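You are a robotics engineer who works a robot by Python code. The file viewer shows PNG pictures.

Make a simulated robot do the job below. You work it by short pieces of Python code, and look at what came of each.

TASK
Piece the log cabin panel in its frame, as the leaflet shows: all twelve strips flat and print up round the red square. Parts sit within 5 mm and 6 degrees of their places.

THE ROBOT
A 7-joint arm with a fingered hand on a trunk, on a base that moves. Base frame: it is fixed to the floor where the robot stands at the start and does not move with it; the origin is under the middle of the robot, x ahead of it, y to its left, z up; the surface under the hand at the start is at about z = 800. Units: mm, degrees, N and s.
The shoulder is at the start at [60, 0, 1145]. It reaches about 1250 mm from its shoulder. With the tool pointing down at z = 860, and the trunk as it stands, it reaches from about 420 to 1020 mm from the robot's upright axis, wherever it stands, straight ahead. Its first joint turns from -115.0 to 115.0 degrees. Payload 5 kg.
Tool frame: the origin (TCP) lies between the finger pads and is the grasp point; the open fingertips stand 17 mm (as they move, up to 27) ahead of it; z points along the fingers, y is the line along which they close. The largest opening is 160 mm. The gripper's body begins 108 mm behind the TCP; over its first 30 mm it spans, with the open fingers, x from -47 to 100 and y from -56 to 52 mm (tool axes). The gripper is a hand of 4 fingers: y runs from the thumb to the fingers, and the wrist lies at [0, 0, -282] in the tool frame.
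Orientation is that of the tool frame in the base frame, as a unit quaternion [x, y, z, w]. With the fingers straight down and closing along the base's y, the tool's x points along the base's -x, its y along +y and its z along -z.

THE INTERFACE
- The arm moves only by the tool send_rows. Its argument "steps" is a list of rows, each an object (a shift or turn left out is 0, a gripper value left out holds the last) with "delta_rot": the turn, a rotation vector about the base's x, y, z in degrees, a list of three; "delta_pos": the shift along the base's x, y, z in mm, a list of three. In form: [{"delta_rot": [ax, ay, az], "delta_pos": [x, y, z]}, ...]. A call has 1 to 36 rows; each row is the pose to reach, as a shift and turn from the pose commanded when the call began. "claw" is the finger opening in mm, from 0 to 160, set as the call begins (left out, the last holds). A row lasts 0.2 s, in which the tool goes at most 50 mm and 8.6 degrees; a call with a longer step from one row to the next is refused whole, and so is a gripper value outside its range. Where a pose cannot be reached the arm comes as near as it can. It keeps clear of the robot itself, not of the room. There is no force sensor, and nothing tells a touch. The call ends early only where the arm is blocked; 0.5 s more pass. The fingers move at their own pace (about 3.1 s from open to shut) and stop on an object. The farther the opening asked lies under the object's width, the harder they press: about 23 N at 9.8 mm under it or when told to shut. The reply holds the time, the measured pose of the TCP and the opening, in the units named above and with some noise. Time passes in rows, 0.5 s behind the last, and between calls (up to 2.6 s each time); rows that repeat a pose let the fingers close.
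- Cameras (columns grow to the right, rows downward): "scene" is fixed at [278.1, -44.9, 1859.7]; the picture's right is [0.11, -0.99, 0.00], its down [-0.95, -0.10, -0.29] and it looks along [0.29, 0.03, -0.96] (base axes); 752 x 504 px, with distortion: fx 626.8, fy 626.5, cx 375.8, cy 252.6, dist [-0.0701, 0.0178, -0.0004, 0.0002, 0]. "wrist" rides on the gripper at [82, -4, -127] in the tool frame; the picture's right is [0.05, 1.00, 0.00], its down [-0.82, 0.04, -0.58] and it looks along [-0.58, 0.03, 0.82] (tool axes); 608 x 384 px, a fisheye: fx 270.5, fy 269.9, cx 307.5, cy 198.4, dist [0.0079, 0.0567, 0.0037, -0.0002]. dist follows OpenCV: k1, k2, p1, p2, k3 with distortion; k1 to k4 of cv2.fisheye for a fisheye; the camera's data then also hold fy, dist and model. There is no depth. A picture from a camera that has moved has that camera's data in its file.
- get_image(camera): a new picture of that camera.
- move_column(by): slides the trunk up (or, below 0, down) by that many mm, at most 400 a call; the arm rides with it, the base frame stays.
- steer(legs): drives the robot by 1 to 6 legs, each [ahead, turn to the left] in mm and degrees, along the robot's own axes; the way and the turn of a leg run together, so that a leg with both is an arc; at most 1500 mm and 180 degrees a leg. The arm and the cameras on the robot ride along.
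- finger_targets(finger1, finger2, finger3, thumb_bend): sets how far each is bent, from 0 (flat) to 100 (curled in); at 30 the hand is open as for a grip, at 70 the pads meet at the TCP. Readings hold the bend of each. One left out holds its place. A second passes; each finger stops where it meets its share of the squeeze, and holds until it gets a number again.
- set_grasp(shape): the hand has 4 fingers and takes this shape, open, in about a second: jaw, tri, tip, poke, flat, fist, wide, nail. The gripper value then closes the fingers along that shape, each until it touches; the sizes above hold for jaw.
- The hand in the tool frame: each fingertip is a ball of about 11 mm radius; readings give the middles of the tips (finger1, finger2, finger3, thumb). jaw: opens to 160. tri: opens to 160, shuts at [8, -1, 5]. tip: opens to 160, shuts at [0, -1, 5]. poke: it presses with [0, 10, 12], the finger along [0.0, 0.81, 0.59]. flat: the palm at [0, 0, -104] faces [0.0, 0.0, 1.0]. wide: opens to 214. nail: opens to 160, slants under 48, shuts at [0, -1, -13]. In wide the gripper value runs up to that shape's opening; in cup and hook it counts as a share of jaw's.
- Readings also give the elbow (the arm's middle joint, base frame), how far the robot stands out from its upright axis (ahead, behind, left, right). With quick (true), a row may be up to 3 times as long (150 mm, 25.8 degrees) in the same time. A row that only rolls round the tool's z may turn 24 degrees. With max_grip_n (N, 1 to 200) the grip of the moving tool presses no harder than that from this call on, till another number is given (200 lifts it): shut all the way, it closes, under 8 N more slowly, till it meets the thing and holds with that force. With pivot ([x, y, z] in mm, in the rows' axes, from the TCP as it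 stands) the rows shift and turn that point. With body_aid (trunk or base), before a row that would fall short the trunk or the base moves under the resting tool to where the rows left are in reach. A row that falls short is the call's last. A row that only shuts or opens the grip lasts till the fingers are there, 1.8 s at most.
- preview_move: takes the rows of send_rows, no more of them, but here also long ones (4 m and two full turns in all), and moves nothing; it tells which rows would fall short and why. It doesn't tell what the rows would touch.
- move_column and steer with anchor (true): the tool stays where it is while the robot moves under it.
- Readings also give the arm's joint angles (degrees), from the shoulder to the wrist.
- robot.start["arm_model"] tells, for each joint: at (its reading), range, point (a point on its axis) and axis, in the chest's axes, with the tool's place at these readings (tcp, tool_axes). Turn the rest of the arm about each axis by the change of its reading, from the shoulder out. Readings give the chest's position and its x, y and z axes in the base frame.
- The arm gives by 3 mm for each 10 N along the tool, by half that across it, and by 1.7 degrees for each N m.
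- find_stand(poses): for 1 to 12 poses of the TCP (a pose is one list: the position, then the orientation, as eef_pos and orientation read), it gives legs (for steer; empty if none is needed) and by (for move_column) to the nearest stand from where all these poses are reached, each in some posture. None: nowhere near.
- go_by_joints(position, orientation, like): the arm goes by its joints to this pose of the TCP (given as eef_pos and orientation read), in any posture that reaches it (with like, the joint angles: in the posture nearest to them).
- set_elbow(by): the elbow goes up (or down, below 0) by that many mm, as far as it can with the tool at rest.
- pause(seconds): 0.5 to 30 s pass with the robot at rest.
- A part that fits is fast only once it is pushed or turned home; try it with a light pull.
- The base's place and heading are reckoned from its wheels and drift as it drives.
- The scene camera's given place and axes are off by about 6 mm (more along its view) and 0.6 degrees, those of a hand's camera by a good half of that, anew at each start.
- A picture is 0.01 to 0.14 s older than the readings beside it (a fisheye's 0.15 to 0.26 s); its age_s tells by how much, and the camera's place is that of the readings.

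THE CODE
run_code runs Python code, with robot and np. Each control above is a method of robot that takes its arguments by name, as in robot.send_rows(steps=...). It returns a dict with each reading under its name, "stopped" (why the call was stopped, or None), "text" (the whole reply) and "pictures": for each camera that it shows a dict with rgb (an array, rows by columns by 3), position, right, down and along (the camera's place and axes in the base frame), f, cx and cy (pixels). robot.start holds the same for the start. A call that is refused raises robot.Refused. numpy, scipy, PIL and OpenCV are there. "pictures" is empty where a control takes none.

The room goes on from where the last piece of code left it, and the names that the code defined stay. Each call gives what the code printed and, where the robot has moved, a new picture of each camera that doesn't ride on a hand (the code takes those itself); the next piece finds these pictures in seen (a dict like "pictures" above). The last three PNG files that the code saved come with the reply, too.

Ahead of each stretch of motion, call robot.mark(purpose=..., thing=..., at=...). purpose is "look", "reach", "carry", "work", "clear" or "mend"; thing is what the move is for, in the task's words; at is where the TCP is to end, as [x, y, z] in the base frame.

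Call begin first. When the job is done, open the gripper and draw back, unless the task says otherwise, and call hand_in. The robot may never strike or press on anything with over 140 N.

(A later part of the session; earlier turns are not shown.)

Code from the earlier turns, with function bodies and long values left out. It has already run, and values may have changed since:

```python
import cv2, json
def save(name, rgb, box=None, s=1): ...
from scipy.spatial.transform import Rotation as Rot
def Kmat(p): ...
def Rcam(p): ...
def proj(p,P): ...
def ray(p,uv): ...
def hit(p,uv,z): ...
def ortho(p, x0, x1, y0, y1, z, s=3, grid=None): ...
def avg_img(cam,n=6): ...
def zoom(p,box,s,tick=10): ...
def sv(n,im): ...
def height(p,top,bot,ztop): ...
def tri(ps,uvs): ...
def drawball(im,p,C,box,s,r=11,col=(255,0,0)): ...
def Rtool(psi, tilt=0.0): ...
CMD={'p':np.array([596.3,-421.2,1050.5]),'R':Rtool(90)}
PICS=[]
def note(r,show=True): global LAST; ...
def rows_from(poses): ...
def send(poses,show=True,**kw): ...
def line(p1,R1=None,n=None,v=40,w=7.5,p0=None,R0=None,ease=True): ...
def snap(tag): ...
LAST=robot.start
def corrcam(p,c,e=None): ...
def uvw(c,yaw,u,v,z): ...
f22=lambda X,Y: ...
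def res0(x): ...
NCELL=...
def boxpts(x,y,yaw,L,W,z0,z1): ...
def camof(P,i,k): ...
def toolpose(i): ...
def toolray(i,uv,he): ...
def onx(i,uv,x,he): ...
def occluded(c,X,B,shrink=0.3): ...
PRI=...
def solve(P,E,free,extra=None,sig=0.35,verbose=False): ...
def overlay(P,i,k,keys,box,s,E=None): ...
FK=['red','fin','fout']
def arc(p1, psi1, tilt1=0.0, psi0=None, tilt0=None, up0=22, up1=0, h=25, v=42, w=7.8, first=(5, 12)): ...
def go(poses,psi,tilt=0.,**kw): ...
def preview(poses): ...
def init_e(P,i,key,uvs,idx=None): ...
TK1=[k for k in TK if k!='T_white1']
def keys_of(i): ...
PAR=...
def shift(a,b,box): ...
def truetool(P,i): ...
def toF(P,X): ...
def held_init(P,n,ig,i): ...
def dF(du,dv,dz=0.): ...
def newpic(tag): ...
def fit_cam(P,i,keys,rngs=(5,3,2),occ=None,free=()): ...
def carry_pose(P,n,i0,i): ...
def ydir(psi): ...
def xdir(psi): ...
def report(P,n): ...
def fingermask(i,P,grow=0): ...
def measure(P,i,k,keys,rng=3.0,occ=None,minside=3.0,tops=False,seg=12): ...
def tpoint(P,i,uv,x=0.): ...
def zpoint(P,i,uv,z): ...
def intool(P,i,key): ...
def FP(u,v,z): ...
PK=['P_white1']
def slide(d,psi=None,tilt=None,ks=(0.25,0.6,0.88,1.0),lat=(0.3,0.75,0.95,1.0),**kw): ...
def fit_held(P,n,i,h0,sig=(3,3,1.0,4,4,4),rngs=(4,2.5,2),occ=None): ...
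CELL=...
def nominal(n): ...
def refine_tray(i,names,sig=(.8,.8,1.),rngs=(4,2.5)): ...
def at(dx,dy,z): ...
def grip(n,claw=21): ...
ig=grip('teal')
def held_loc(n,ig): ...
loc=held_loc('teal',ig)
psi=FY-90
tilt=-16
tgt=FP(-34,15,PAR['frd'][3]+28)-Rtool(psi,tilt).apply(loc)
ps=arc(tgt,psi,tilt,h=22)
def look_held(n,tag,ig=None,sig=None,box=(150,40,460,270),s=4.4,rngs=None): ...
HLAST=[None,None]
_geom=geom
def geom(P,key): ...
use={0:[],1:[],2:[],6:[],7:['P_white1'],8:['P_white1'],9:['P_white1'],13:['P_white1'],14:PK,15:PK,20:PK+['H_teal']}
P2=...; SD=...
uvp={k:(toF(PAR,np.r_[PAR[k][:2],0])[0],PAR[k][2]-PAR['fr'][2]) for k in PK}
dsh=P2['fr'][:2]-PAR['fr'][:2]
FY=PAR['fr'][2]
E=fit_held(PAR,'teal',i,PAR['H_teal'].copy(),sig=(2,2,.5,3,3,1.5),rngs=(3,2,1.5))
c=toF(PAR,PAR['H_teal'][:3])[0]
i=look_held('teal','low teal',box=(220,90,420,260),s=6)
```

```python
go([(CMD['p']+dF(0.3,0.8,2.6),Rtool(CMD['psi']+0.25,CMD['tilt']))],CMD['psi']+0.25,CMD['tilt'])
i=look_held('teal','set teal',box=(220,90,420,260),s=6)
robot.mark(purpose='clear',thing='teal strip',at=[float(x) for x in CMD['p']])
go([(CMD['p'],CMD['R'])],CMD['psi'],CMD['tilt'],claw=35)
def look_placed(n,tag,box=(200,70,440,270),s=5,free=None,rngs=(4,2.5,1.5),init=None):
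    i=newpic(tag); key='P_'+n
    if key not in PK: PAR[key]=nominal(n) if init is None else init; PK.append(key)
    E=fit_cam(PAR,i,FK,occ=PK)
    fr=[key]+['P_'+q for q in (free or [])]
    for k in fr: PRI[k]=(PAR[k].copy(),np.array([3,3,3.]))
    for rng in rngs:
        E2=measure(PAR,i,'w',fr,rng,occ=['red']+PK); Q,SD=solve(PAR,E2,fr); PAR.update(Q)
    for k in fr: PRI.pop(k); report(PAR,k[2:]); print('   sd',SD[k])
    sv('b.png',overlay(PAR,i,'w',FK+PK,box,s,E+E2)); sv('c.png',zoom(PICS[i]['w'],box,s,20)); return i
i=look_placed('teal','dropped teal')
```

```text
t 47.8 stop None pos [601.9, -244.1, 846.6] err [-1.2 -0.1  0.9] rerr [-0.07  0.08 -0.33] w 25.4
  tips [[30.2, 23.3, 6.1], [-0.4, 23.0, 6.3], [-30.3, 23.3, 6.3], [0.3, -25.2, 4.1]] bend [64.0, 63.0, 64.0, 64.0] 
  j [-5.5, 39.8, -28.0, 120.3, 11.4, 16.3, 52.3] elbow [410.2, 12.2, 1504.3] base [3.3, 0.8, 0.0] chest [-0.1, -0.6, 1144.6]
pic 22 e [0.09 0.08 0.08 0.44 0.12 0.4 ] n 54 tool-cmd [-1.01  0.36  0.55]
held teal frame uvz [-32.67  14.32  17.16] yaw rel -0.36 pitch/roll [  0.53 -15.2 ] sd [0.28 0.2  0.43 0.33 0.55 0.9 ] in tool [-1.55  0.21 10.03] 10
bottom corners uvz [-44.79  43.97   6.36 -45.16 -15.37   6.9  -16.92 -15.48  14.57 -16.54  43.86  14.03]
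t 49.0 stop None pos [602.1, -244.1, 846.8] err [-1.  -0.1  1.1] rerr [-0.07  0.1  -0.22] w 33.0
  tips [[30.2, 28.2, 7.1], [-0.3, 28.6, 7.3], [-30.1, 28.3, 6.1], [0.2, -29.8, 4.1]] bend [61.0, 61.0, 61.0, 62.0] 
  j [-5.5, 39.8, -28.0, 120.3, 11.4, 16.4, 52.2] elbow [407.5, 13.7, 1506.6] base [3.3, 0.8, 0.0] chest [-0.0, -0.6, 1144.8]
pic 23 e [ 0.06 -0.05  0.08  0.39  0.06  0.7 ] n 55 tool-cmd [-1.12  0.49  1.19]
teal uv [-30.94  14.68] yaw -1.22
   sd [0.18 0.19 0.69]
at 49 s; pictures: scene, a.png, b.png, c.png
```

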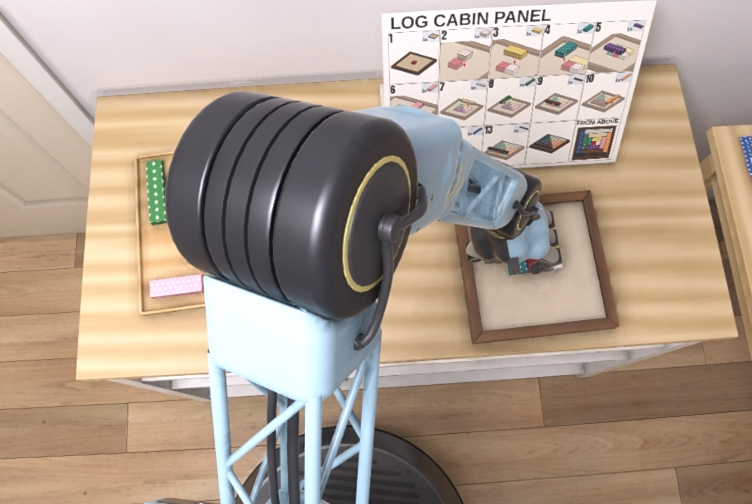

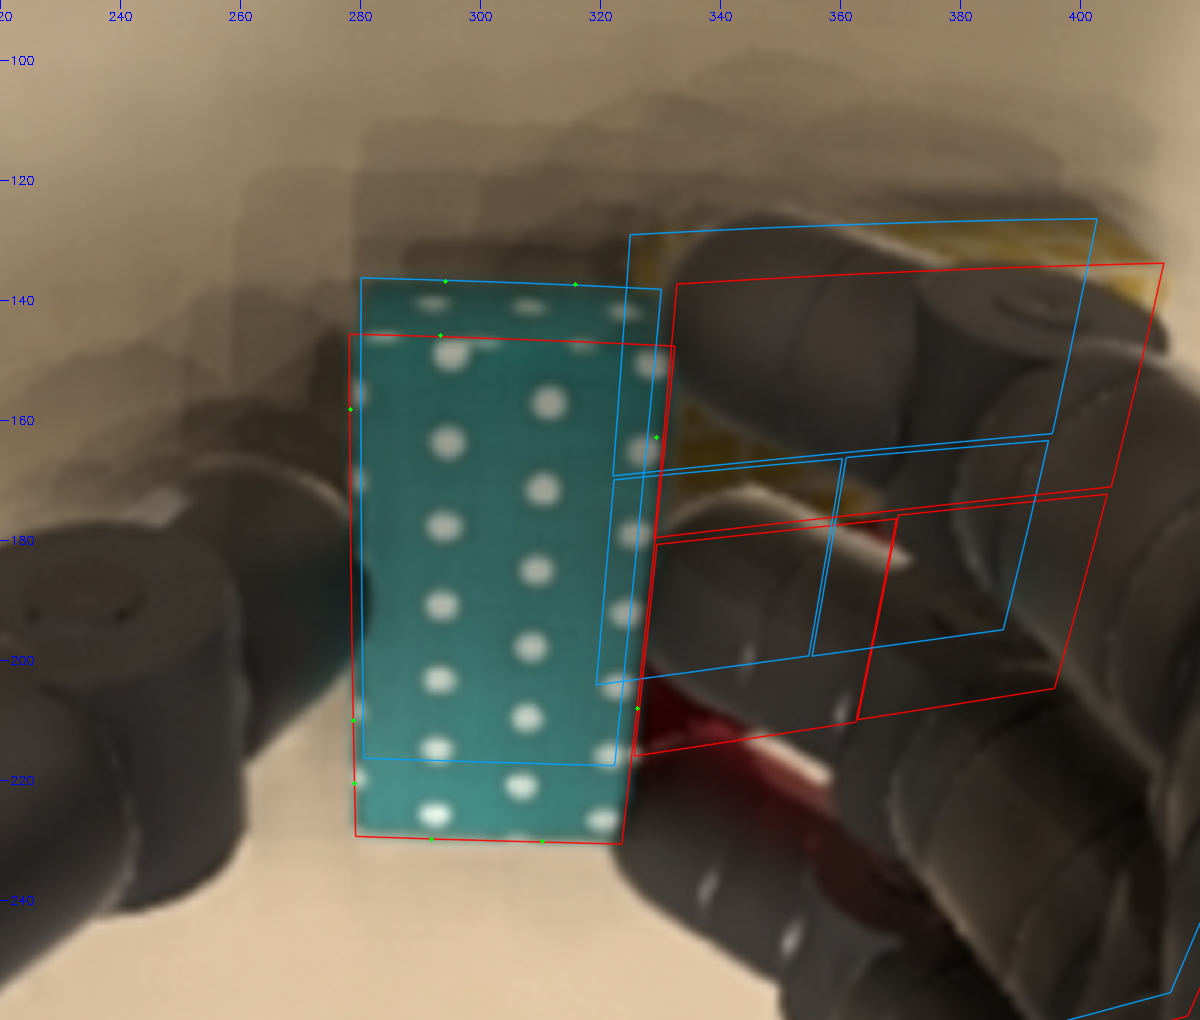

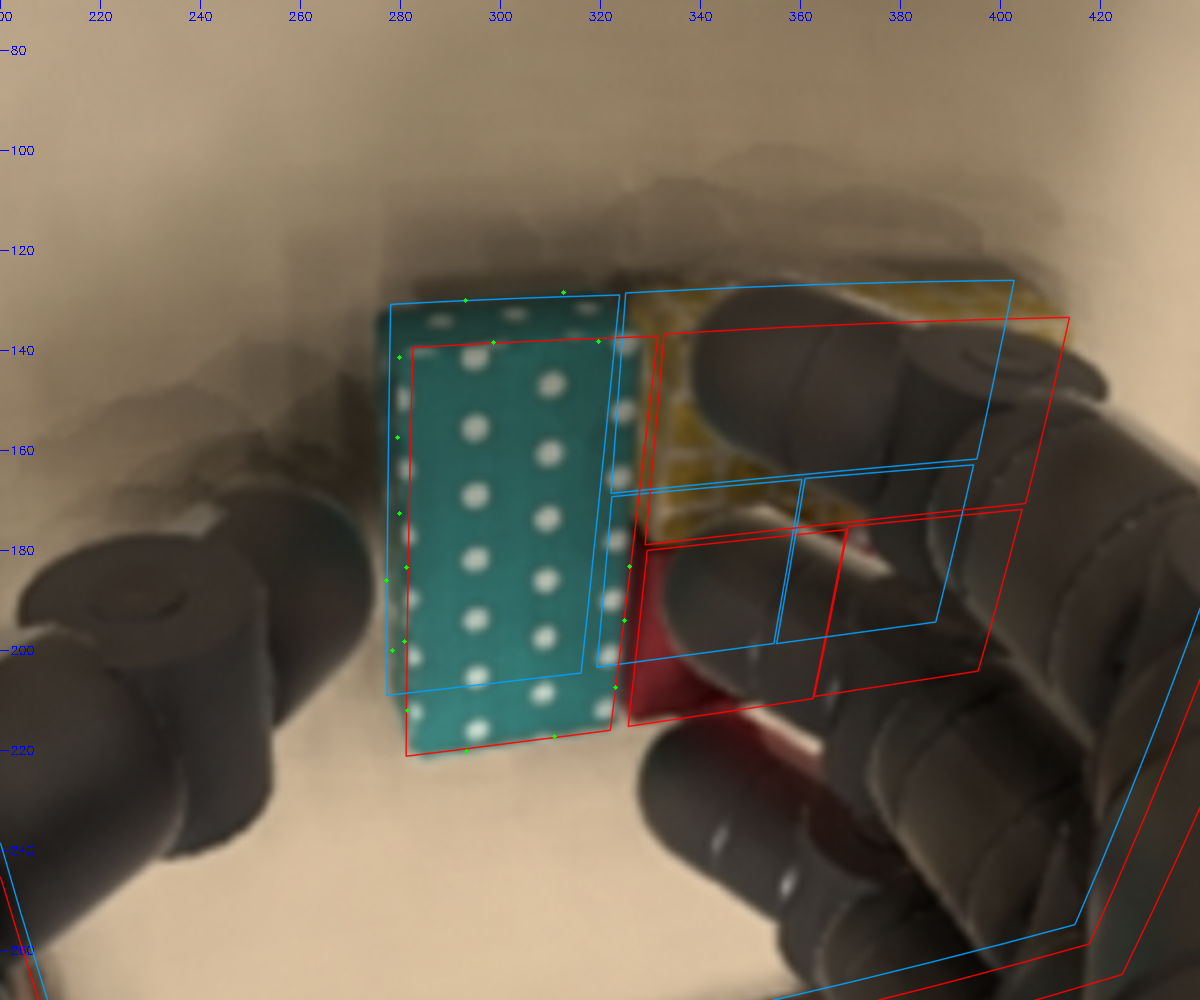

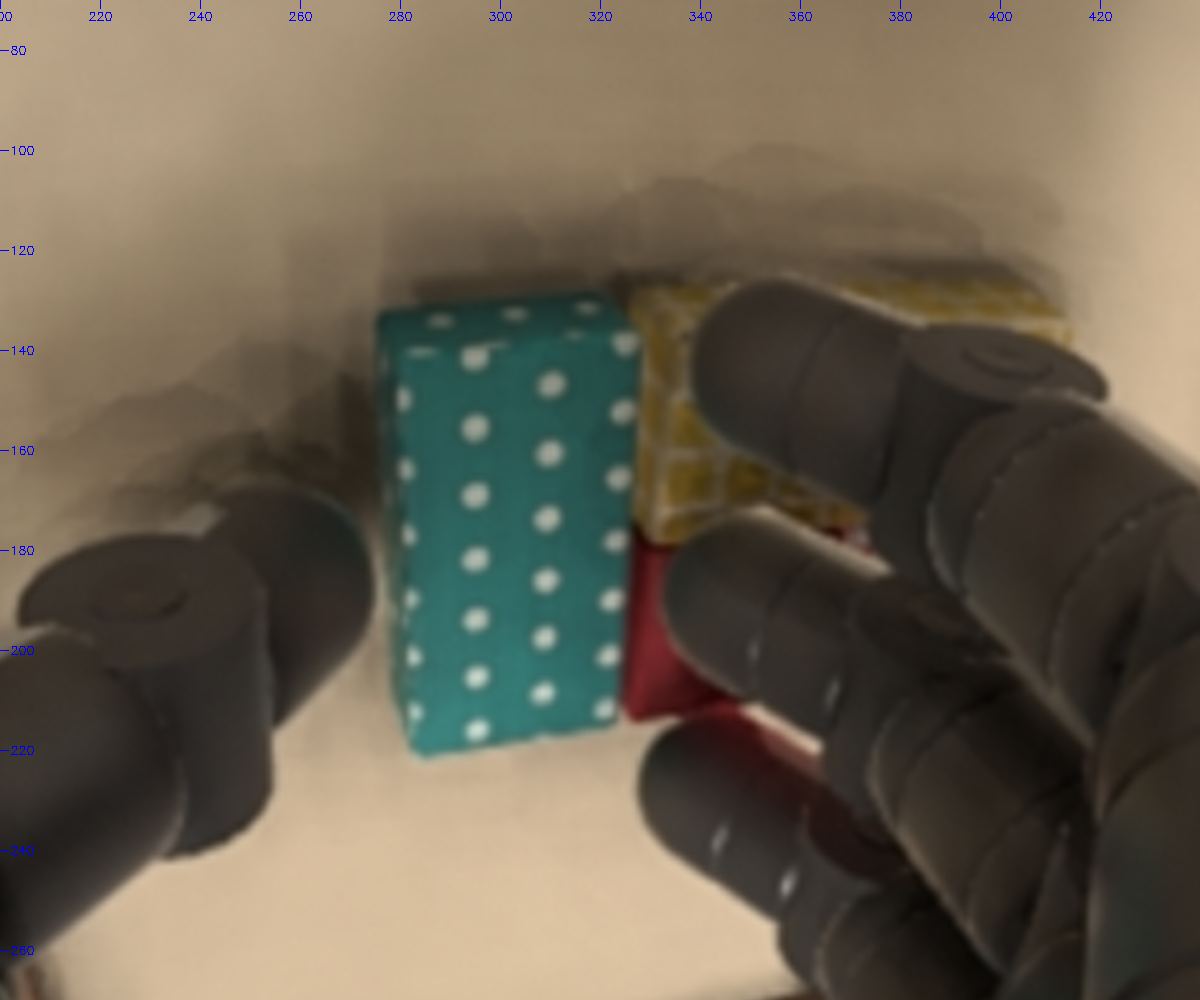

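```python
def fview(i,box=(-125,125,-125,125),s=5,k='w',z=None,names=None,P=None):
    P=P or PAR; c=camof(P,i,k); u0,u1,v0,v1=box; z=P['frd'][3]+(P['dim'][2] if z is None else z)
    us=u0+np.arange(int((u1-u0)*s))/s; vs=v1-np.arange(int((v1-v0)*s))/s; U,V=np.meshgrid(us,vs)
    a=np.radians(P['fr'][2]); X=P['fr'][0]+U*np.sin(a)+V*np.cos(a); Y=P['fr'][1]-U*np.cos(a)+V*np.sin(a)
    uv=proj(c,np.stack([X,Y,np.full_like(X,z)],-1)).reshape(U.shape+(2,)).astype(np.float32)
    im=cv2.remap(c['rgb'],uv[...,0],uv[...,1],cv2.INTER_CUBIC)
    im=np.clip(255*(im/255.)**0.75,0,255).astype(np.uint8); ov=im.copy()
    for n in (names if names is not None else ['red']+[q[2:] for q in PK]):
        cu,cv,a_=CELL.get(n,(0,0,0)); L=NCELL.get(n,1)*30-0.8; hu,hv=(14.6,L/2) if a_==0 else (L/2,14.6)
        pts=np.array([[(30*cu+sx*hu-u0)*s,(v1-30*cv-sy*hv)*s] for sx,sy in((1,1),(1,-1),(-1,-1),(-1,1))])
        cv2.polylines(ov,[np.round(pts*8).astype(np.int32)],True,(255,0,255),1,cv2.LINE_AA,3)
    im=cv2.addWeighted(im,.35,ov,.65,0)
    for u in range(int(np.ceil(u0/5)*5),int(u1),5):
        x=int(round((u-u0)*s)); cv2.line(im,(x,0),(x,6),(0,0,255),1)
        if u%15==0: cv2.putText(im,str(u),(x-10,18),0,.4,(0,0,255),1)
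    for v in range(int(np.ceil(v0/5)*5),int(v1),5):
        y=int(round((v1-v)*s)); cv2.line(im,(0,y),(6,y),(0,0,255),1)
        if v%15==0: cv2.putText(im,str(v),(8,y+4),0,.4,(0,0,255),1)
    return im
sv('a.png',fview(23,(-70,30,-30,60),10))
t,R=truetool(PAR,23); print(toF(PAR,np.array(LAST['fingertips'])@R.T+t))
print(toF(PAR,t+R@zpoint(PAR,23,(275,186),4)))
```

```text
[[ -6.51  45.81  28.21]
 [ -6.28  15.31  28.21]
 [ -7.1  -14.48  29.36]
 [-63.31  16.17  15.26]]
[[-50.52  17.49  19.  ]]
at 49 s; pictures: a.png
```

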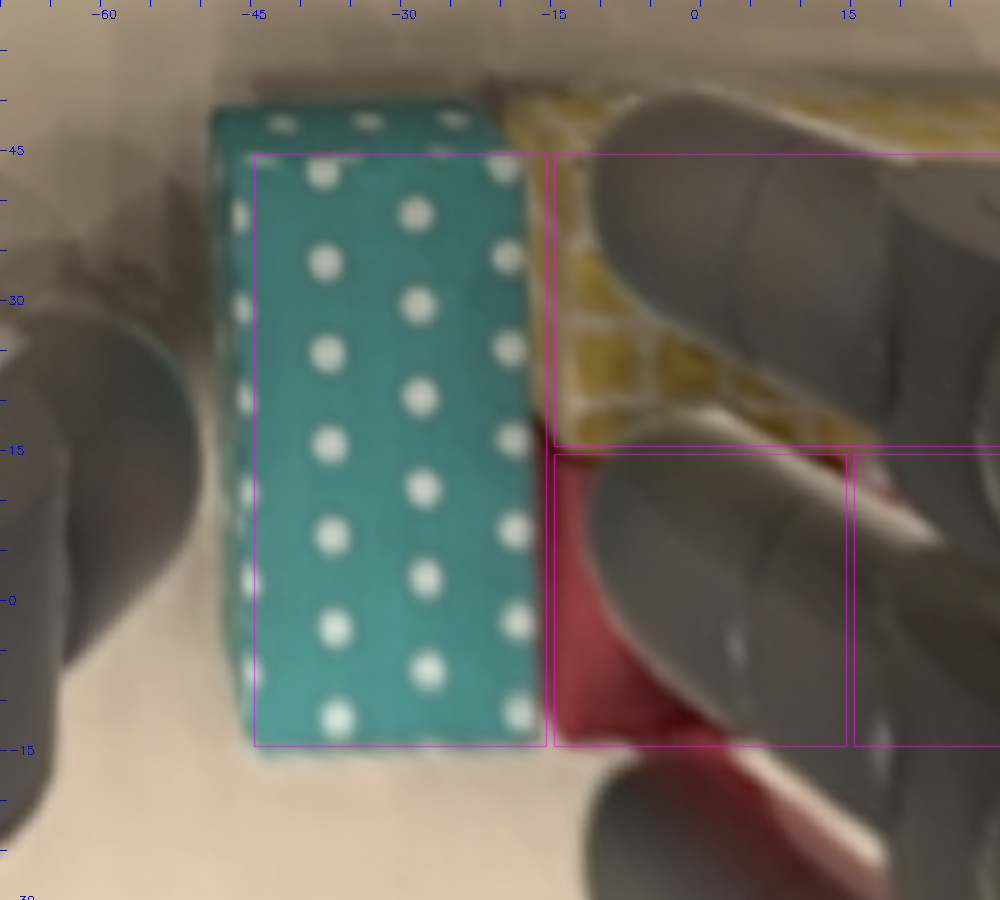

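```python
cs,cw0,cw1,cw2=camof(PAR,0,'s'),camof(PAR,0,'w'),camof(PAR,1,'w'),camof(PAR,2,'w')
TL,r=tri([cs,cw0],[(381.5,13.7),(548.5,350)]); print(TL,r)
BR,r=tri([cs,cw0,cw2],[(615.5,161.5),(294.5,215),f22(77,534)]); print(BR,r)
BL,r=tri([cs,cw2],[(387,175.5),f22(511,561)]); print(BL,r)
TR=TL+BR-BL
def leaf_clear(poses):
    pts=np.array([[x,y,z] for x in(-50,0,50) for y in(-80,0,80) for z in(17,-50,-108)]+[[x,y,z] for x in(-55,20,110) for y in(-60,0,60) for z in(-108,-150,-200)]+[[x,y,z] for x in(-65,65) for y in(-65,65) for z in(-250,-330)],float)
    g=np.array([BL+(BR-BL)*a+(TL-BL)*b for a in np.linspace(0,1,40) for b in np.linspace(0,1,30)])
    from scipy.spatial import cKDTree; T=cKDTree(g)
    return round(float(min(T.query(p+R.apply(pts))[0].min() for p,R in poses)))
def from_pose(p,psi,tilt,f):
    keep=dict(CMD); CMD.update(p=np.array(p,float),psi=psi,tilt=tilt,R=Rtool(psi,tilt))
    try: return f()
    finally: CMD.clear(); CMD.update(keep)
v=PAR['T_purple']; psiP=v[2]-90; tgt=np.r_[v[:2],852]-0.4*ydir(psiP)
pp=CMD['p']+dF(6.3,2,1)
ps=from_pose(pp+dF(-3,0,4),CMD['psi'],CMD['tilt'],lambda: arc(tgt,psiP,-5,up0=18,first=(8,),h=15))
print(leaf_clear(ps)); preview(ps)
```

```text
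[ 883.49   10.96 1067.42] [array([ 0.4, -0.6]), array([ 0.3, -0.5])]
[ 809.93 -430.35  804.66] [array([0.3, 0.1]), array([0.2, 0.2]), array([ 0.1, -0.1])]
[737.44 -15.11 804.54] [array([0.3, 0.2]), array([0.4, 0.2])]
2
16 every row is in reach
fingertips at the last pose, as now bent (base frame): [[791.0, 142.0, 848.0], [800.0, 113.0, 848.0], [808.0, 84.0, 849.0], [744.0, 96.0, 846.0]]
at 49 s; pictures: scene
```

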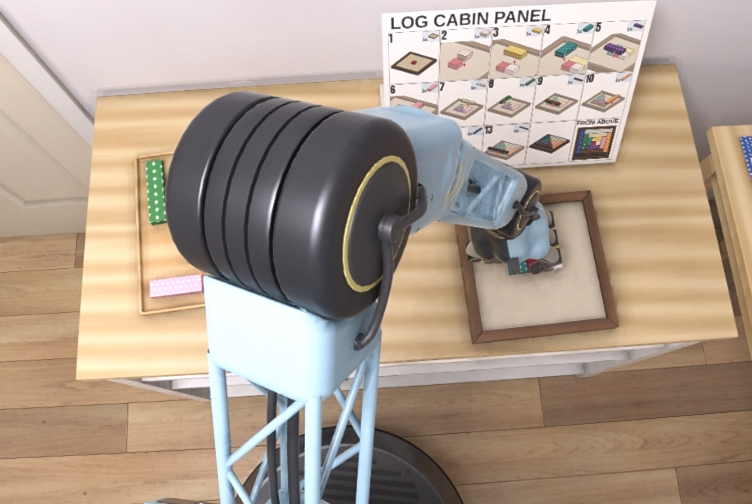

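```python
def arc(p1,psi1,tilt1=0.,up0=22,up1=0,h=25,v=42,w=7.8,first=(5,12),bow0=(0,0),bow1=(0,0)):
    psi0=CMD['psi']; tilt0=CMD['tilt']
    S=CMD['p'].copy(); E_=np.array(p1,float); Z=np.array([0,0,1.]); poses=[]
    A=S+up0*Z; D=E_+up1*Z; top=max(A[2],D[2])+h
    for f in first:
        if f<up0: poses.append((S+f*Z,CMD['R']))
    if up0>0: poses.append((A,CMD['R']))
    B=A+(D-A)*0.08; B[2]=top+h/3; C=D+(A-D)*0.08; C[2]=top+h/3; B[:2]+=bow0; C[:2]+=bow1
    t=np.linspace(0,1,400)[:,None]; Q=(1-t)**3*A+3*t*(1-t)**2*B+3*t*t*(1-t)*C+t**3*D
    s=np.r_[0,np.cumsum(np.linalg.norm(np.diff(Q,axis=0),axis=1))]
    ang=np.hypot(psi1-psi0,tilt1-tilt0)
    n=int(np.ceil(max(s[-1]/v,ang/w)+1.3)); n=max(n,3)
    wt=np.ones(n); wt[0]=0.55; wt[-1]=0.35; wt[-2]=0.8; k=np.cumsum(wt)/wt.sum()
    for q in k:
        P_=np.array([np.interp(q*s[-1],s,Q[:,j]) for j in range(3)])
        poses.append((P_,Rtool(psi0+(psi1-psi0)*q,tilt0+(tilt1-tilt0)*q)))
    return poses
ps=from_pose(pp+dF(-3,0,4),CMD['psi'],CMD['tilt'],lambda: arc(tgt,psiP,-5,up0=18,first=(8,),h=15,bow1=(-110,30)))
print(leaf_clear(ps),leaf_clear(ps[-1:]))
assert leaf_clear(ps)>20
robot.mark(purpose='work',thing='teal strip',at=[float(x) for x in pp])
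go([(CMD['p']+dF(4,2,1),CMD['R']),(pp,CMD['R'])],CMD['psi'],CMD['tilt'])
i=newpic('pushed teal'); fit_cam(PAR,i,FK,occ=PK); sv('a.png',fview(i,(-70,50,-30,60),8))
```

```text
5 59
Traceback (most recent call last):
  File "code35", line 21, in <module>
    assert leaf_clear(ps)>20
           ^^^^^^^^^^^^^^^^^
AssertionError
at 49 s; pictures: none, as the robot has not moved
```

```python
from scipy.spatial import cKDTree
LT=cKDTree(np.array([BL+(BR-BL)*a+(TL-BL)*b for a in np.linspace(0,1,80) for b in np.linspace(0,1,60)]))
def leaf_rows(poses,half=45):
    pts=np.array([[x,y,17] for x in(-42,0,42) for y in(-half,0,half)]+[[x,y,-55] for x in(-45,0,45) for y in(-max(82,half),0,max(82,half))]+[[x,y,z] for x in(-50,20,60) for y in(-60,0,60) for z in(-108,-150,-200)]+[[105,y,z] for y in(-30,25) for z in(-108,-150,-200)]+[[60*np.cos(a),60*np.sin(a),z] for a in np.arange(8)*np.pi/4 for z in(-250,-330)],float)
    out=[]
    for p,R in poses:
        d=LT.query(p+R.apply(pts))[0]; out.append((round(float(d.min())),pts[d.argmin()].round().tolist()))
    return out
def leaf_clear(poses,half=45): return min(d for d,_ in leaf_rows(poses,half))
for (p,R),o in zip(ps,leaf_rows(ps)): print(p,o)
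ps=from_pose(pp+dF(-3,0,4),CMD['psi'],CMD['tilt'],lambda: arc(tgt,psiP,-5,up0=18,first=(8,),h=15,bow0=(0,100),bow1=(-110,20)))
print(leaf_rows(ps))
```

```text
[ 605.75 -246.8   858.71] (131, [42.0, -45.0, 17.0])
[ 605.75 -246.8   868.71] (134, [42.0, -45.0, 17.0])
[ 610.27 -230.35  874.05] (131, [42.0, -45.0, 17.0])
[ 616.52 -198.54  878.25] (120, [42.0, 45.0, 17.0])
[ 622.69 -166.51  880.47] (107, [42.0, 45.0, 17.0])
[ 629.3  -134.5   881.66] (94, [42.0, 45.0, 17.0])
[ 636.59 -102.63  882.09] (80, [42.0, 45.0, 17.0])
[644.79 -70.97 881.85] (67, [42.0, 45.0, 17.0])
[654.14 -39.65 880.97] (53, [42.0, 45.0, 17.0])
[664.99  -8.84 879.4 ] (49, [42.0, 45.0, 17.0])
[677.84  21.13 877.01] (47, [0.0, 45.0, 17.0])
[693.43  49.65 873.59] (33, [-42.0, 45.0, 17.0])
[712.93  75.39 868.77] (39, [-45.0, 82.0, -55.0])
[737.8   95.31 862.05] (63, [-50.0, 60.0, -108.0])
[761.57 103.45 855.23] (66, [-50.0, 60.0, -108.0])
[772.51 104.15 852.  ] (65, [-42.0, -45.0, 17.0])
[(131, [42.0, -45.0, 17.0]), (134, [42.0, -45.0, 17.0]), (132, [42.0, 0.0, 17.0]), (122, [42.0, 45.0, 17.0]), (111, [42.0, 45.0, 17.0]), (99, [42.0, 45.0, 17.0]), (87, [42.0, 45.0, 17.0]), (74, [42.0, 45.0, 17.0]), (61, [42.0, 45.0, 17.0]), (59, [42.0, 45.0, 17.0]), (56, [0.0, 45.0, 17.0]), (40, [-42.0, 45.0, 17.0]), (42, [-45.0, 82.0, -55.0]), (63, [-50.0, 60.0, -108.0]), (65, [-50.0, 60.0, -108.0]), (65, [-42.0, -45.0, 17.0])]
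at 49 s; pictures: none, as the robot has not moved
```

```python
robot.mark(purpose='work',thing='teal strip',at=[float(x) for x in pp])
go([(CMD['p']+dF(4,2,1),CMD['R']),(pp,CMD['R'])],CMD['psi'],CMD['tilt'])
i=newpic('pushed teal'); fit_cam(PAR,i,FK,occ=PK); sv('a.png',fview(i,(-70,50,-30,60),8))
```

```text
t 49.9 stop None pos [606.6, -248.0, 847.4] err [0.2 1.7 0.7] rerr [-0.07  0.1  -0.22] w 33.1
  tips [[30.2, 28.2, 7.1], [-0.3, 28.6, 7.3], [-30.1, 28.3, 6.1], [0.6, -29.6, 4.6]] bend [61.0, 61.0, 61.0, 62.0] 
  j [-4.9, 40.0, -27.9, 119.4, 11.4, 16.9, 51.9] elbow [411.1, 8.8, 1504.6] base [3.3, 0.8, 0.0] chest [-0.0, -0.5, 1144.7]
pic 24 e [ 0.05  0.01  0.05 -0.31 -0.41 -0.46] n 60 tool-cmd [-0.09  1.85  1.37]
at 50 s; pictures: scene, a.png
```

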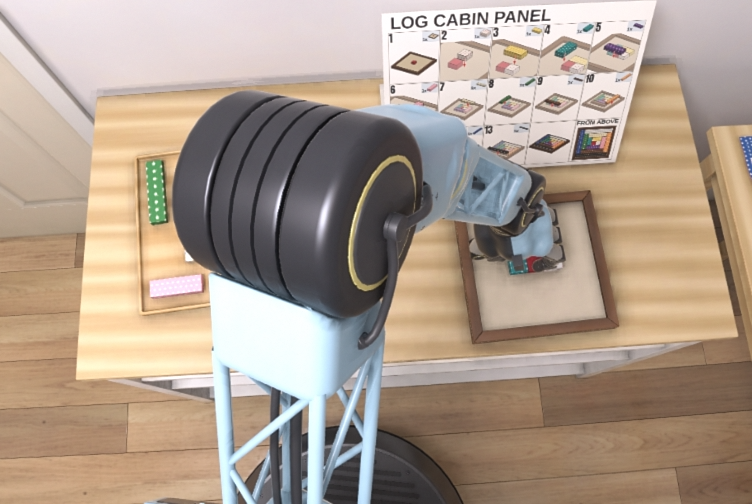

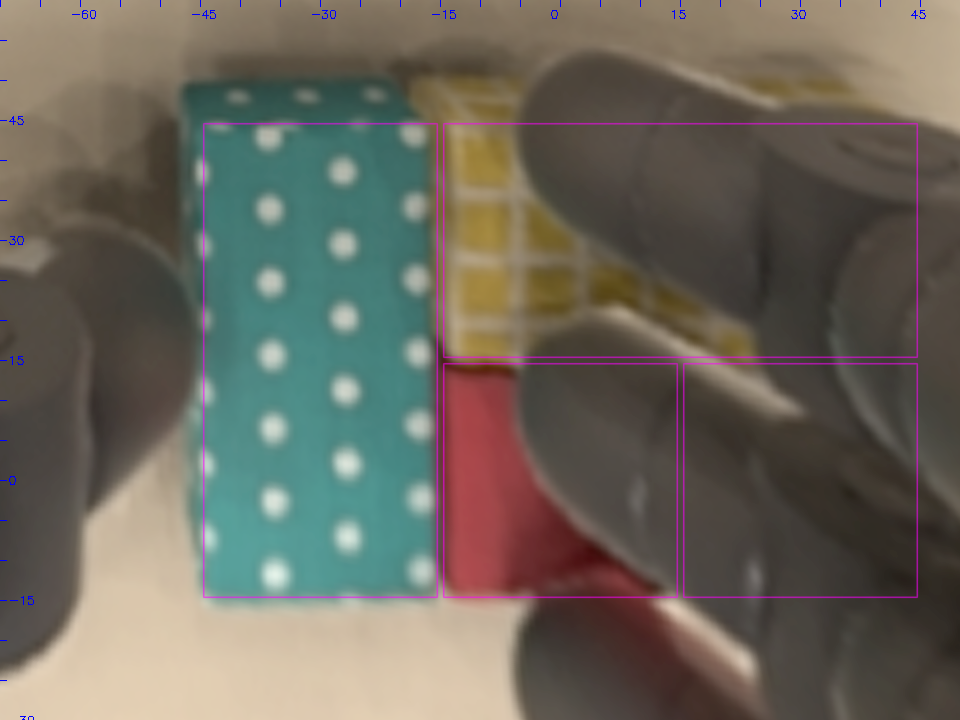

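```python
PAR['P_teal']=np.r_[FP(-30.5,14.7,0)[:2],FY+0.8]
robot.mark(purpose='reach',thing='purple strip',at=[float(tgt[0]),float(tgt[1]),826])
s0=CMD['p']+dF(-3,0,4)
ps=[(s0,CMD['R'])]+from_pose(s0,CMD['psi'],CMD['tilt'],lambda: arc(tgt,psiP,-5,up0=16,first=(),h=15,bow0=(0,100),bow1=(-110,20)))
assert leaf_clear(ps)>25
go(ps,psiP,-5)
i=newpic('hover purple'); E=refine_tray(i,['purple','brown','blue'],sig=(1.5,1.5,1.5))
t,R=truetool(PAR,i)
sv('c.png',overlay(PAR,i,'w',TK1,(150,70,460,290),4.4,E))
```

```text
t 53.5 stop None pos [775.5, 104.8, 852.7] err [3.  0.6 0.7] rerr [-0.09  0.24 -0.3 ] w 33.1
  tips [[30.2, 28.2, 7.1], [-0.3, 28.6, 7.3], [-30.1, 28.3, 6.1], [0.6, -29.6, 4.6]] bend [61.0, 61.0, 61.0, 62.0] 
  j [-2.4, 44.9, 7.9, 97.5, -8.9, 33.5, -1.2] elbow [443.0, 22.0, 1467.7] base [3.3, 0.8, 0.0] chest [0.1, -0.6, 1144.8]
pic 25 e [-0.11 -0.01 -0.17 -1.25  2.31 -0.39] n 108 tool-cmd [0.49 2.83 1.26]
pic 25 e [-0.2  -0.05  0.03 -0.36  1.23  0.03] n 109 tool-cmd [1.03 1.81 1.53]
T_purple [772.9  104.27 106.49] [773.35 103.22 106.51] in tool [ 41.97 -18.57 -47.44 -18.02 -47.27  11.15  42.14  10.6 ]
T_brown [734.1  230.52 105.01] [735.94 229.57 104.39] in tool [204.32 -16.75  54.83 -21.35  53.93   7.81 203.41  12.41]
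T_blue [706.88 119.65  97.69] [707.57 119.74  97.19] in tool [122.54 -62.53 -54.88 -90.45 -59.45 -61.64 117.97 -33.72]
at 53 s; pictures: scene, c.png
```

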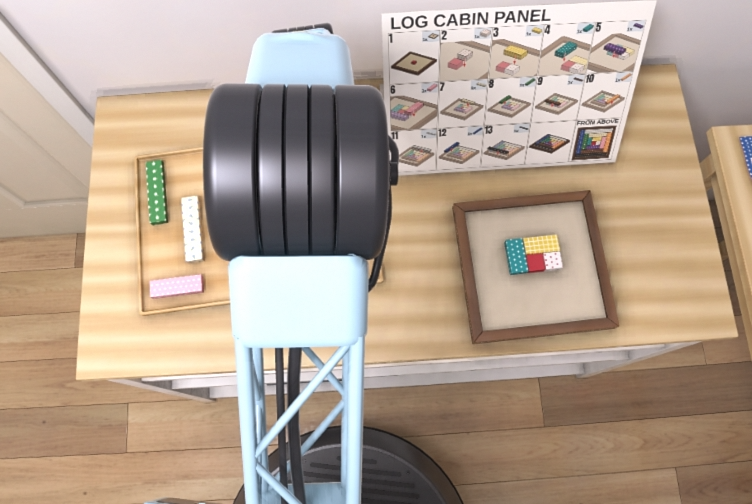

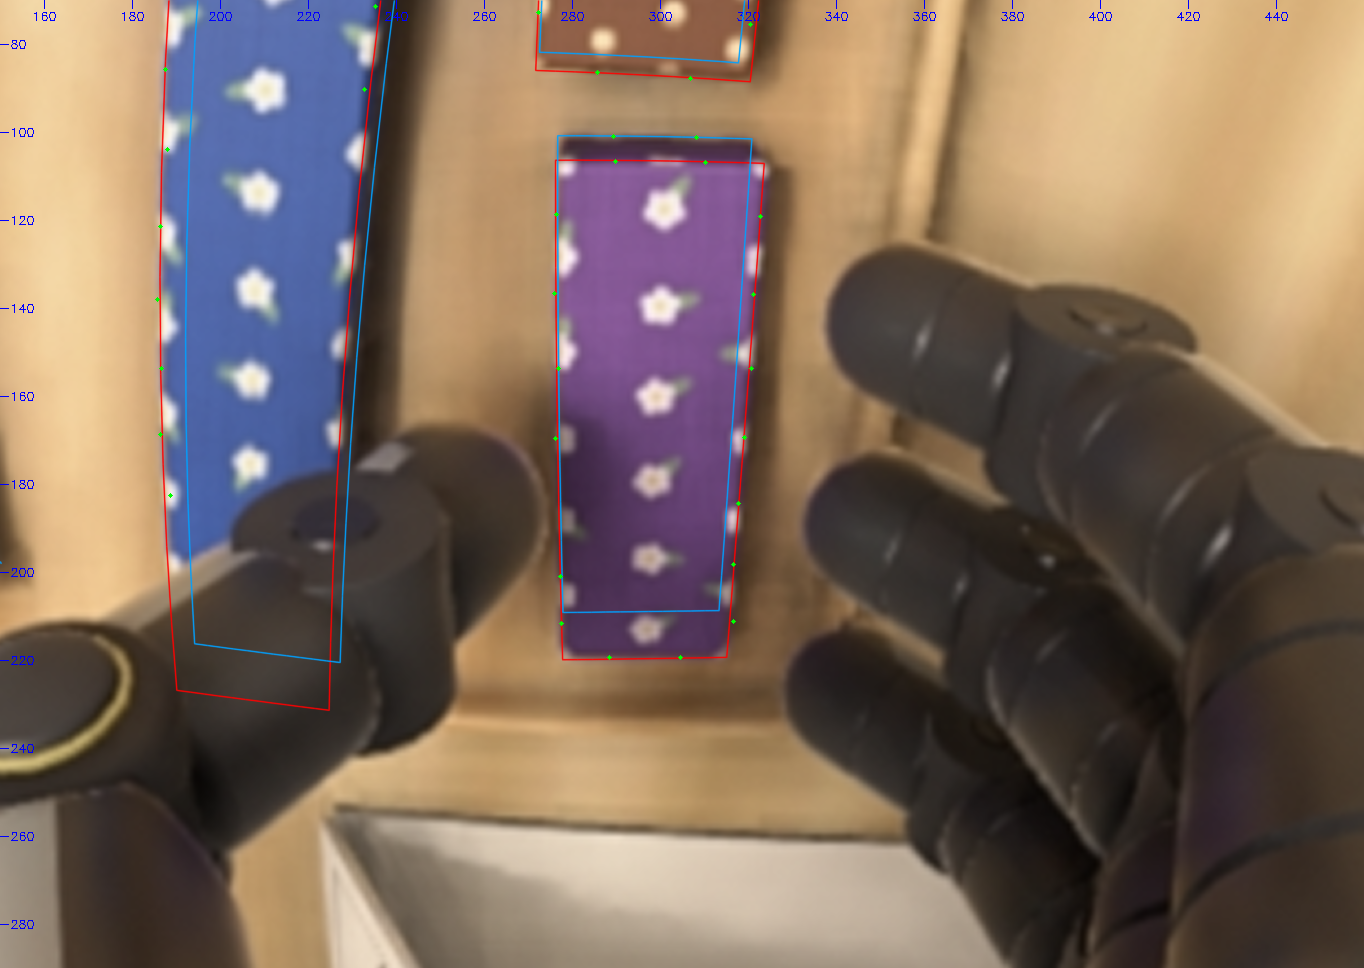

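```python
def down_to(n,i,z,dx=0.,dy=0.,along=False,psi=None,tilt=None,names=(),box=(170,100,440,280),s=5):
    v=PAR['T_'+n]; tilt=CMD['tilt'] if tilt is None else tilt
    if psi is None:
        base=v[2]+(0 if along else 90); psi=CMD['psi']+((base-CMD['psi']+90)%180-90)
    t,R=truetool(PAR,i); err=t-CMD['p']; yerr=(Rot.from_matrix(R)*CMD['R'].inv()).as_rotvec(degrees=True)[2]
    psi-=0.5*yerr; R1=Rtool(psi,tilt)
    tg=np.r_[v[:2],0]-R1.apply([0,0.4,4.5])+dx*xdir(psi)+dy*ydir(psi)-0.8*err; tg[2]=z
    slide(tg-CMD['p'],psi,tilt,ks=(0.15,0.5,0.83,1),lat=(0.6,1,1,1))
    j=newpic('down '+n); E=refine_tray(j,[n]+list(names),sig=(2,2,2))
    print('true',truetool(PAR,j)[0],'top z in tool',intool(PAR,j,'T_'+n)[:,2])
    sv('c.png',overlay(PAR,j,'w',TK1,box,s,E)); return j
j=down_to('purple',i,825.8,names=['blue'])
```

```text
t 54.5 stop None pos [772.8, 102.7, 825.4] err [ 1.   1.2 -0.4] rerr [-0.05  0.32  0.1 ] w 33.1
  tips [[30.2, 28.2, 7.1], [-0.3, 28.6, 7.3], [-30.1, 28.3, 6.1], [-0.2, -30.4, 3.5]] bend [61.0, 61.0, 61.0, 62.0] 
  j [-2.3, 46.9, 7.7, 97.7, -9.3, 31.3, -1.6] elbow [453.0, 21.8, 1454.2] base [3.3, 0.8, 0.0] chest [-0.1, -0.4, 1144.8]
pic 26 e [-0.08  0.14  0.12  0.24 -0.63  3.61] n 111 tool-cmd [0.12 0.39 4.26]
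pic 26 e [-0.09  0.09  0.14  0.32 -0.79  3.38] n 112 tool-cmd [0.05 0.25 3.98]
T_purple [773.35 103.22 106.51] [773.14 103.19 106.6 ] in tool [ 45.67 -13.7  -43.74 -13.71 -43.75  15.46  45.67  15.47]
T_blue [707.57 119.74  97.19] [707.59 119.75  97.2 ] in tool [126.56 -56.76 -50.65 -86.04 -55.43 -57.25 121.77 -27.98]
true [771.82 101.79 829.78] top z in tool [ 8.5   8.45 10.82 10.87]
at 54 s; pictures: scene, c.png
```

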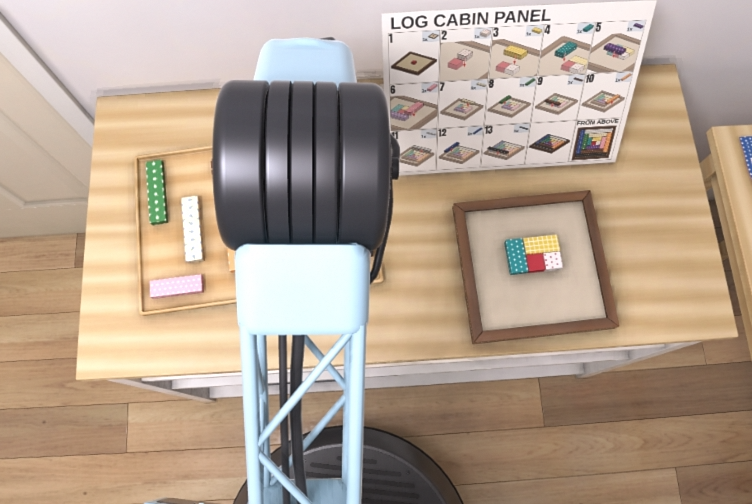

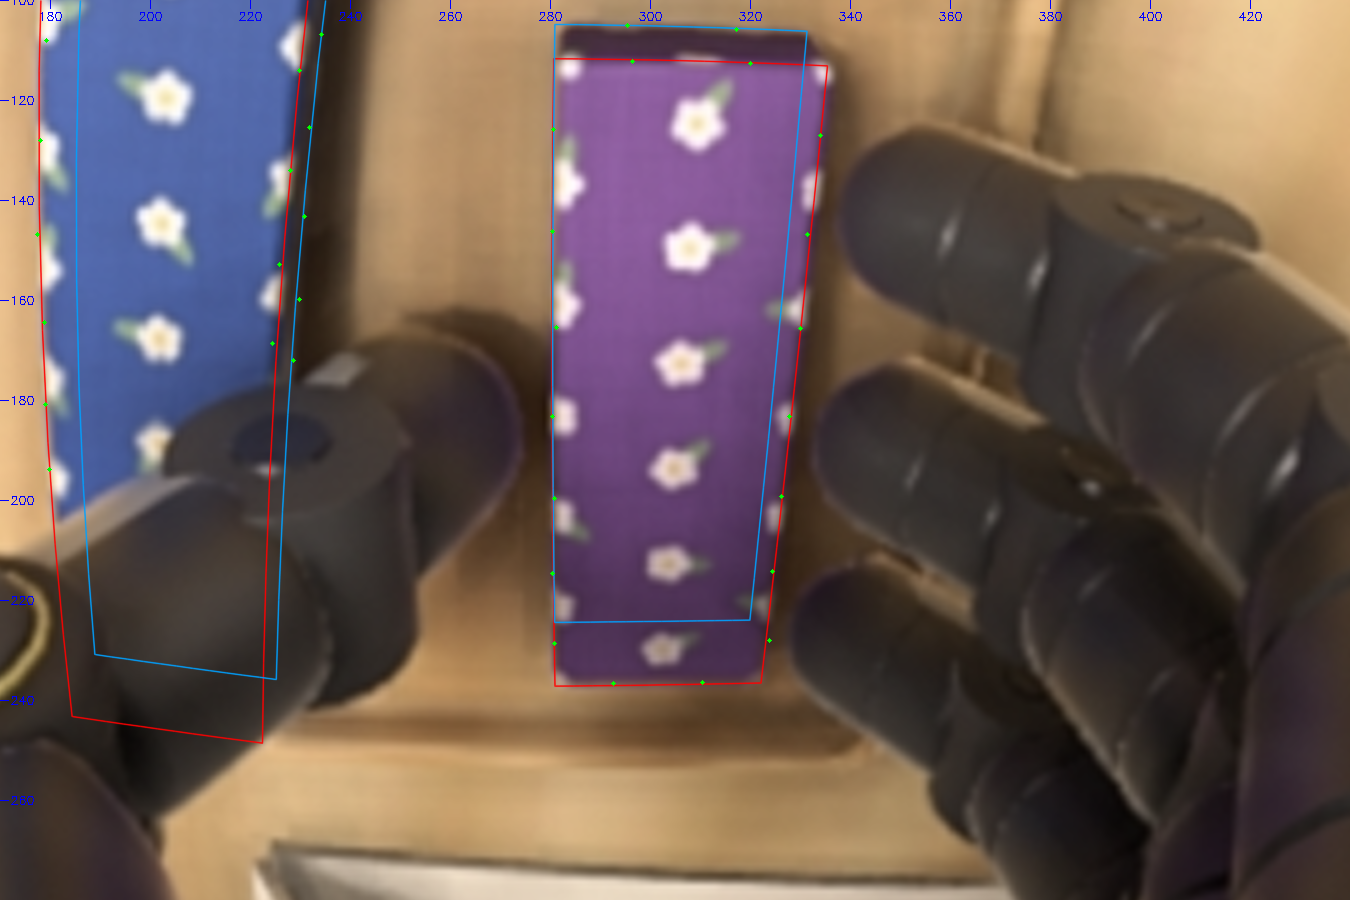

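```python
w=robot.get_image(camera='wrist'); pw=w['pictures']['wrist']; print(pw['position'],PICS[j]['w']['position'],pw['age_s'],PICS[j]['w']['age_s'])
g=lambda x: cv2.cvtColor(x,cv2.COLOR_RGB2GRAY).astype(np.float32)
print(shift(g(PICS[j]['w']['rgb']),g(pw['rgb']),(275,100,335,240)),shift(g(PICS[j]['w']['rgb']),g(pw['rgb']),(170,60,240,160)))
print([ (round(d['r']['t'],1),round(d['w']['age_s'],2)) for d in PICS])
print(LAST['text'])
sv('a.png',overlay(PAR,j,'w',TK1,(0,0,608,384),2.3))
```

```text
[734.4 177.  952.7] [734.4 177.  952.7] 0.192 0.192
[-0. -0.] [-0. -0.]
[(0.0, 0.2), (2.6, 0.19), (5.6, 0.21), (6.8, 0.19), (7.8, 0.19), (9.1, 0.2), (12.9, 0.19), (14.0, 0.2), (14.5, 0.2), (17.4, 0.19), (21.4, 0.21), (22.5, 0.21), (23.8, 0.18), (28.8, 0.19), (29.9, 0.18), (32.3, 0.19), (38.6, 0.19), (39.9, 0.2), (40.8, 0.18), (41.9, 0.18), (46.2, 0.2), (47.2, 0.2), (47.8, 0.21), (49.0, 0.19), (49.9, 0.21), (53.5, 0.2), (54.5, 0.19)]
t: 54.5
eef_pos: [772.8, 102.7, 825.4]
orientation: [0.596, 0.802, 0.033, 0.024]
gripper_width: 33.1
shape: jaw
bend: [61.0, 61.0, 61.0, 62.0]
fingertips: [[30.2, 28.2, 7.1], [-0.3, 28.6, 7.3], [-30.1, 28.3, 6.1], [-0.2, -30.4, 3.5]]
joint angles: [-2.3, 46.9, 7.7, 97.7, -9.3, 31.3, -1.6]
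elbow: [453.0, 21.8, 1454.2]
joints allow a turn about the tool's z of: [230.0, -210.0]
trunk travel left (down, up): [-500.0, 490.0]
robot x, y, heading: [3.3, 0.8, 0.0]
stands out: [853.0, 310.0, 350.0, 350.0]
chest position: [-0.1, -0.4, 1144.8]
chest axes: [[1.0, 0.0, 0.0], [0.0, 1.0, -0.0002], [0.0, 0.0002, 1.0]]
at 54 s; pictures: a.png
```

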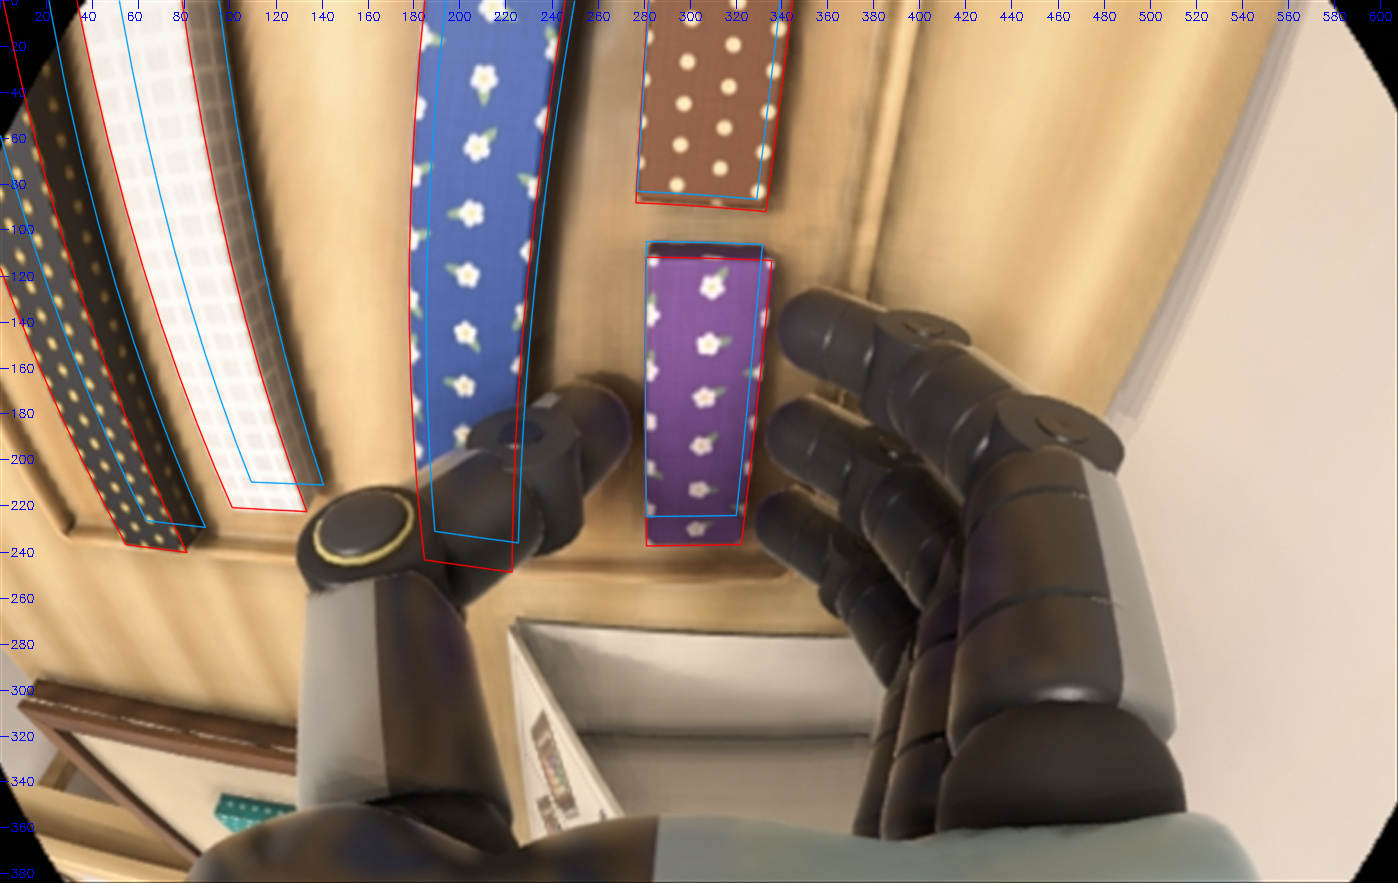

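```python
ig=grip('purple'); print(truetool(PAR,ig)[0])
sv('c.png',overlay(PAR,ig,'w',TK1+['T_purple'],(170,100,440,280),5))
```

```text
t 55.6 stop None pos [773.1, 102.6, 825.0] err [ 1.3  1.1 -0.8] rerr [-0.09  0.07  0.09] w 27.9
  tips [[29.0, 23.2, 6.1], [0.5, 24.2, 6.4], [-29.5, 24.1, 6.4], [0.0, -24.6, 3.3]] bend [64.0, 64.0, 63.0, 63.0] 
  j [-2.3, 46.9, 7.6, 97.7, -9.3, 31.1, -1.6] elbow [450.1, 22.1, 1456.1] base [3.3, 0.8, 0.0] chest [-0.0, -0.5, 1144.7]
pic 27 e [-0.16  0.1   0.18  0.28 -0.77  0.01] n 90 tool-cmd [0.31 0.21 0.07]
gripped, in tool [ 45.01 -15.12   4.47 -44.39 -13.48   4.48 -43.86  15.68   6.92  45.54  14.05   6.91]
[772.07 101.75 825.87]
at 56 s; pictures: scene, c.png
```

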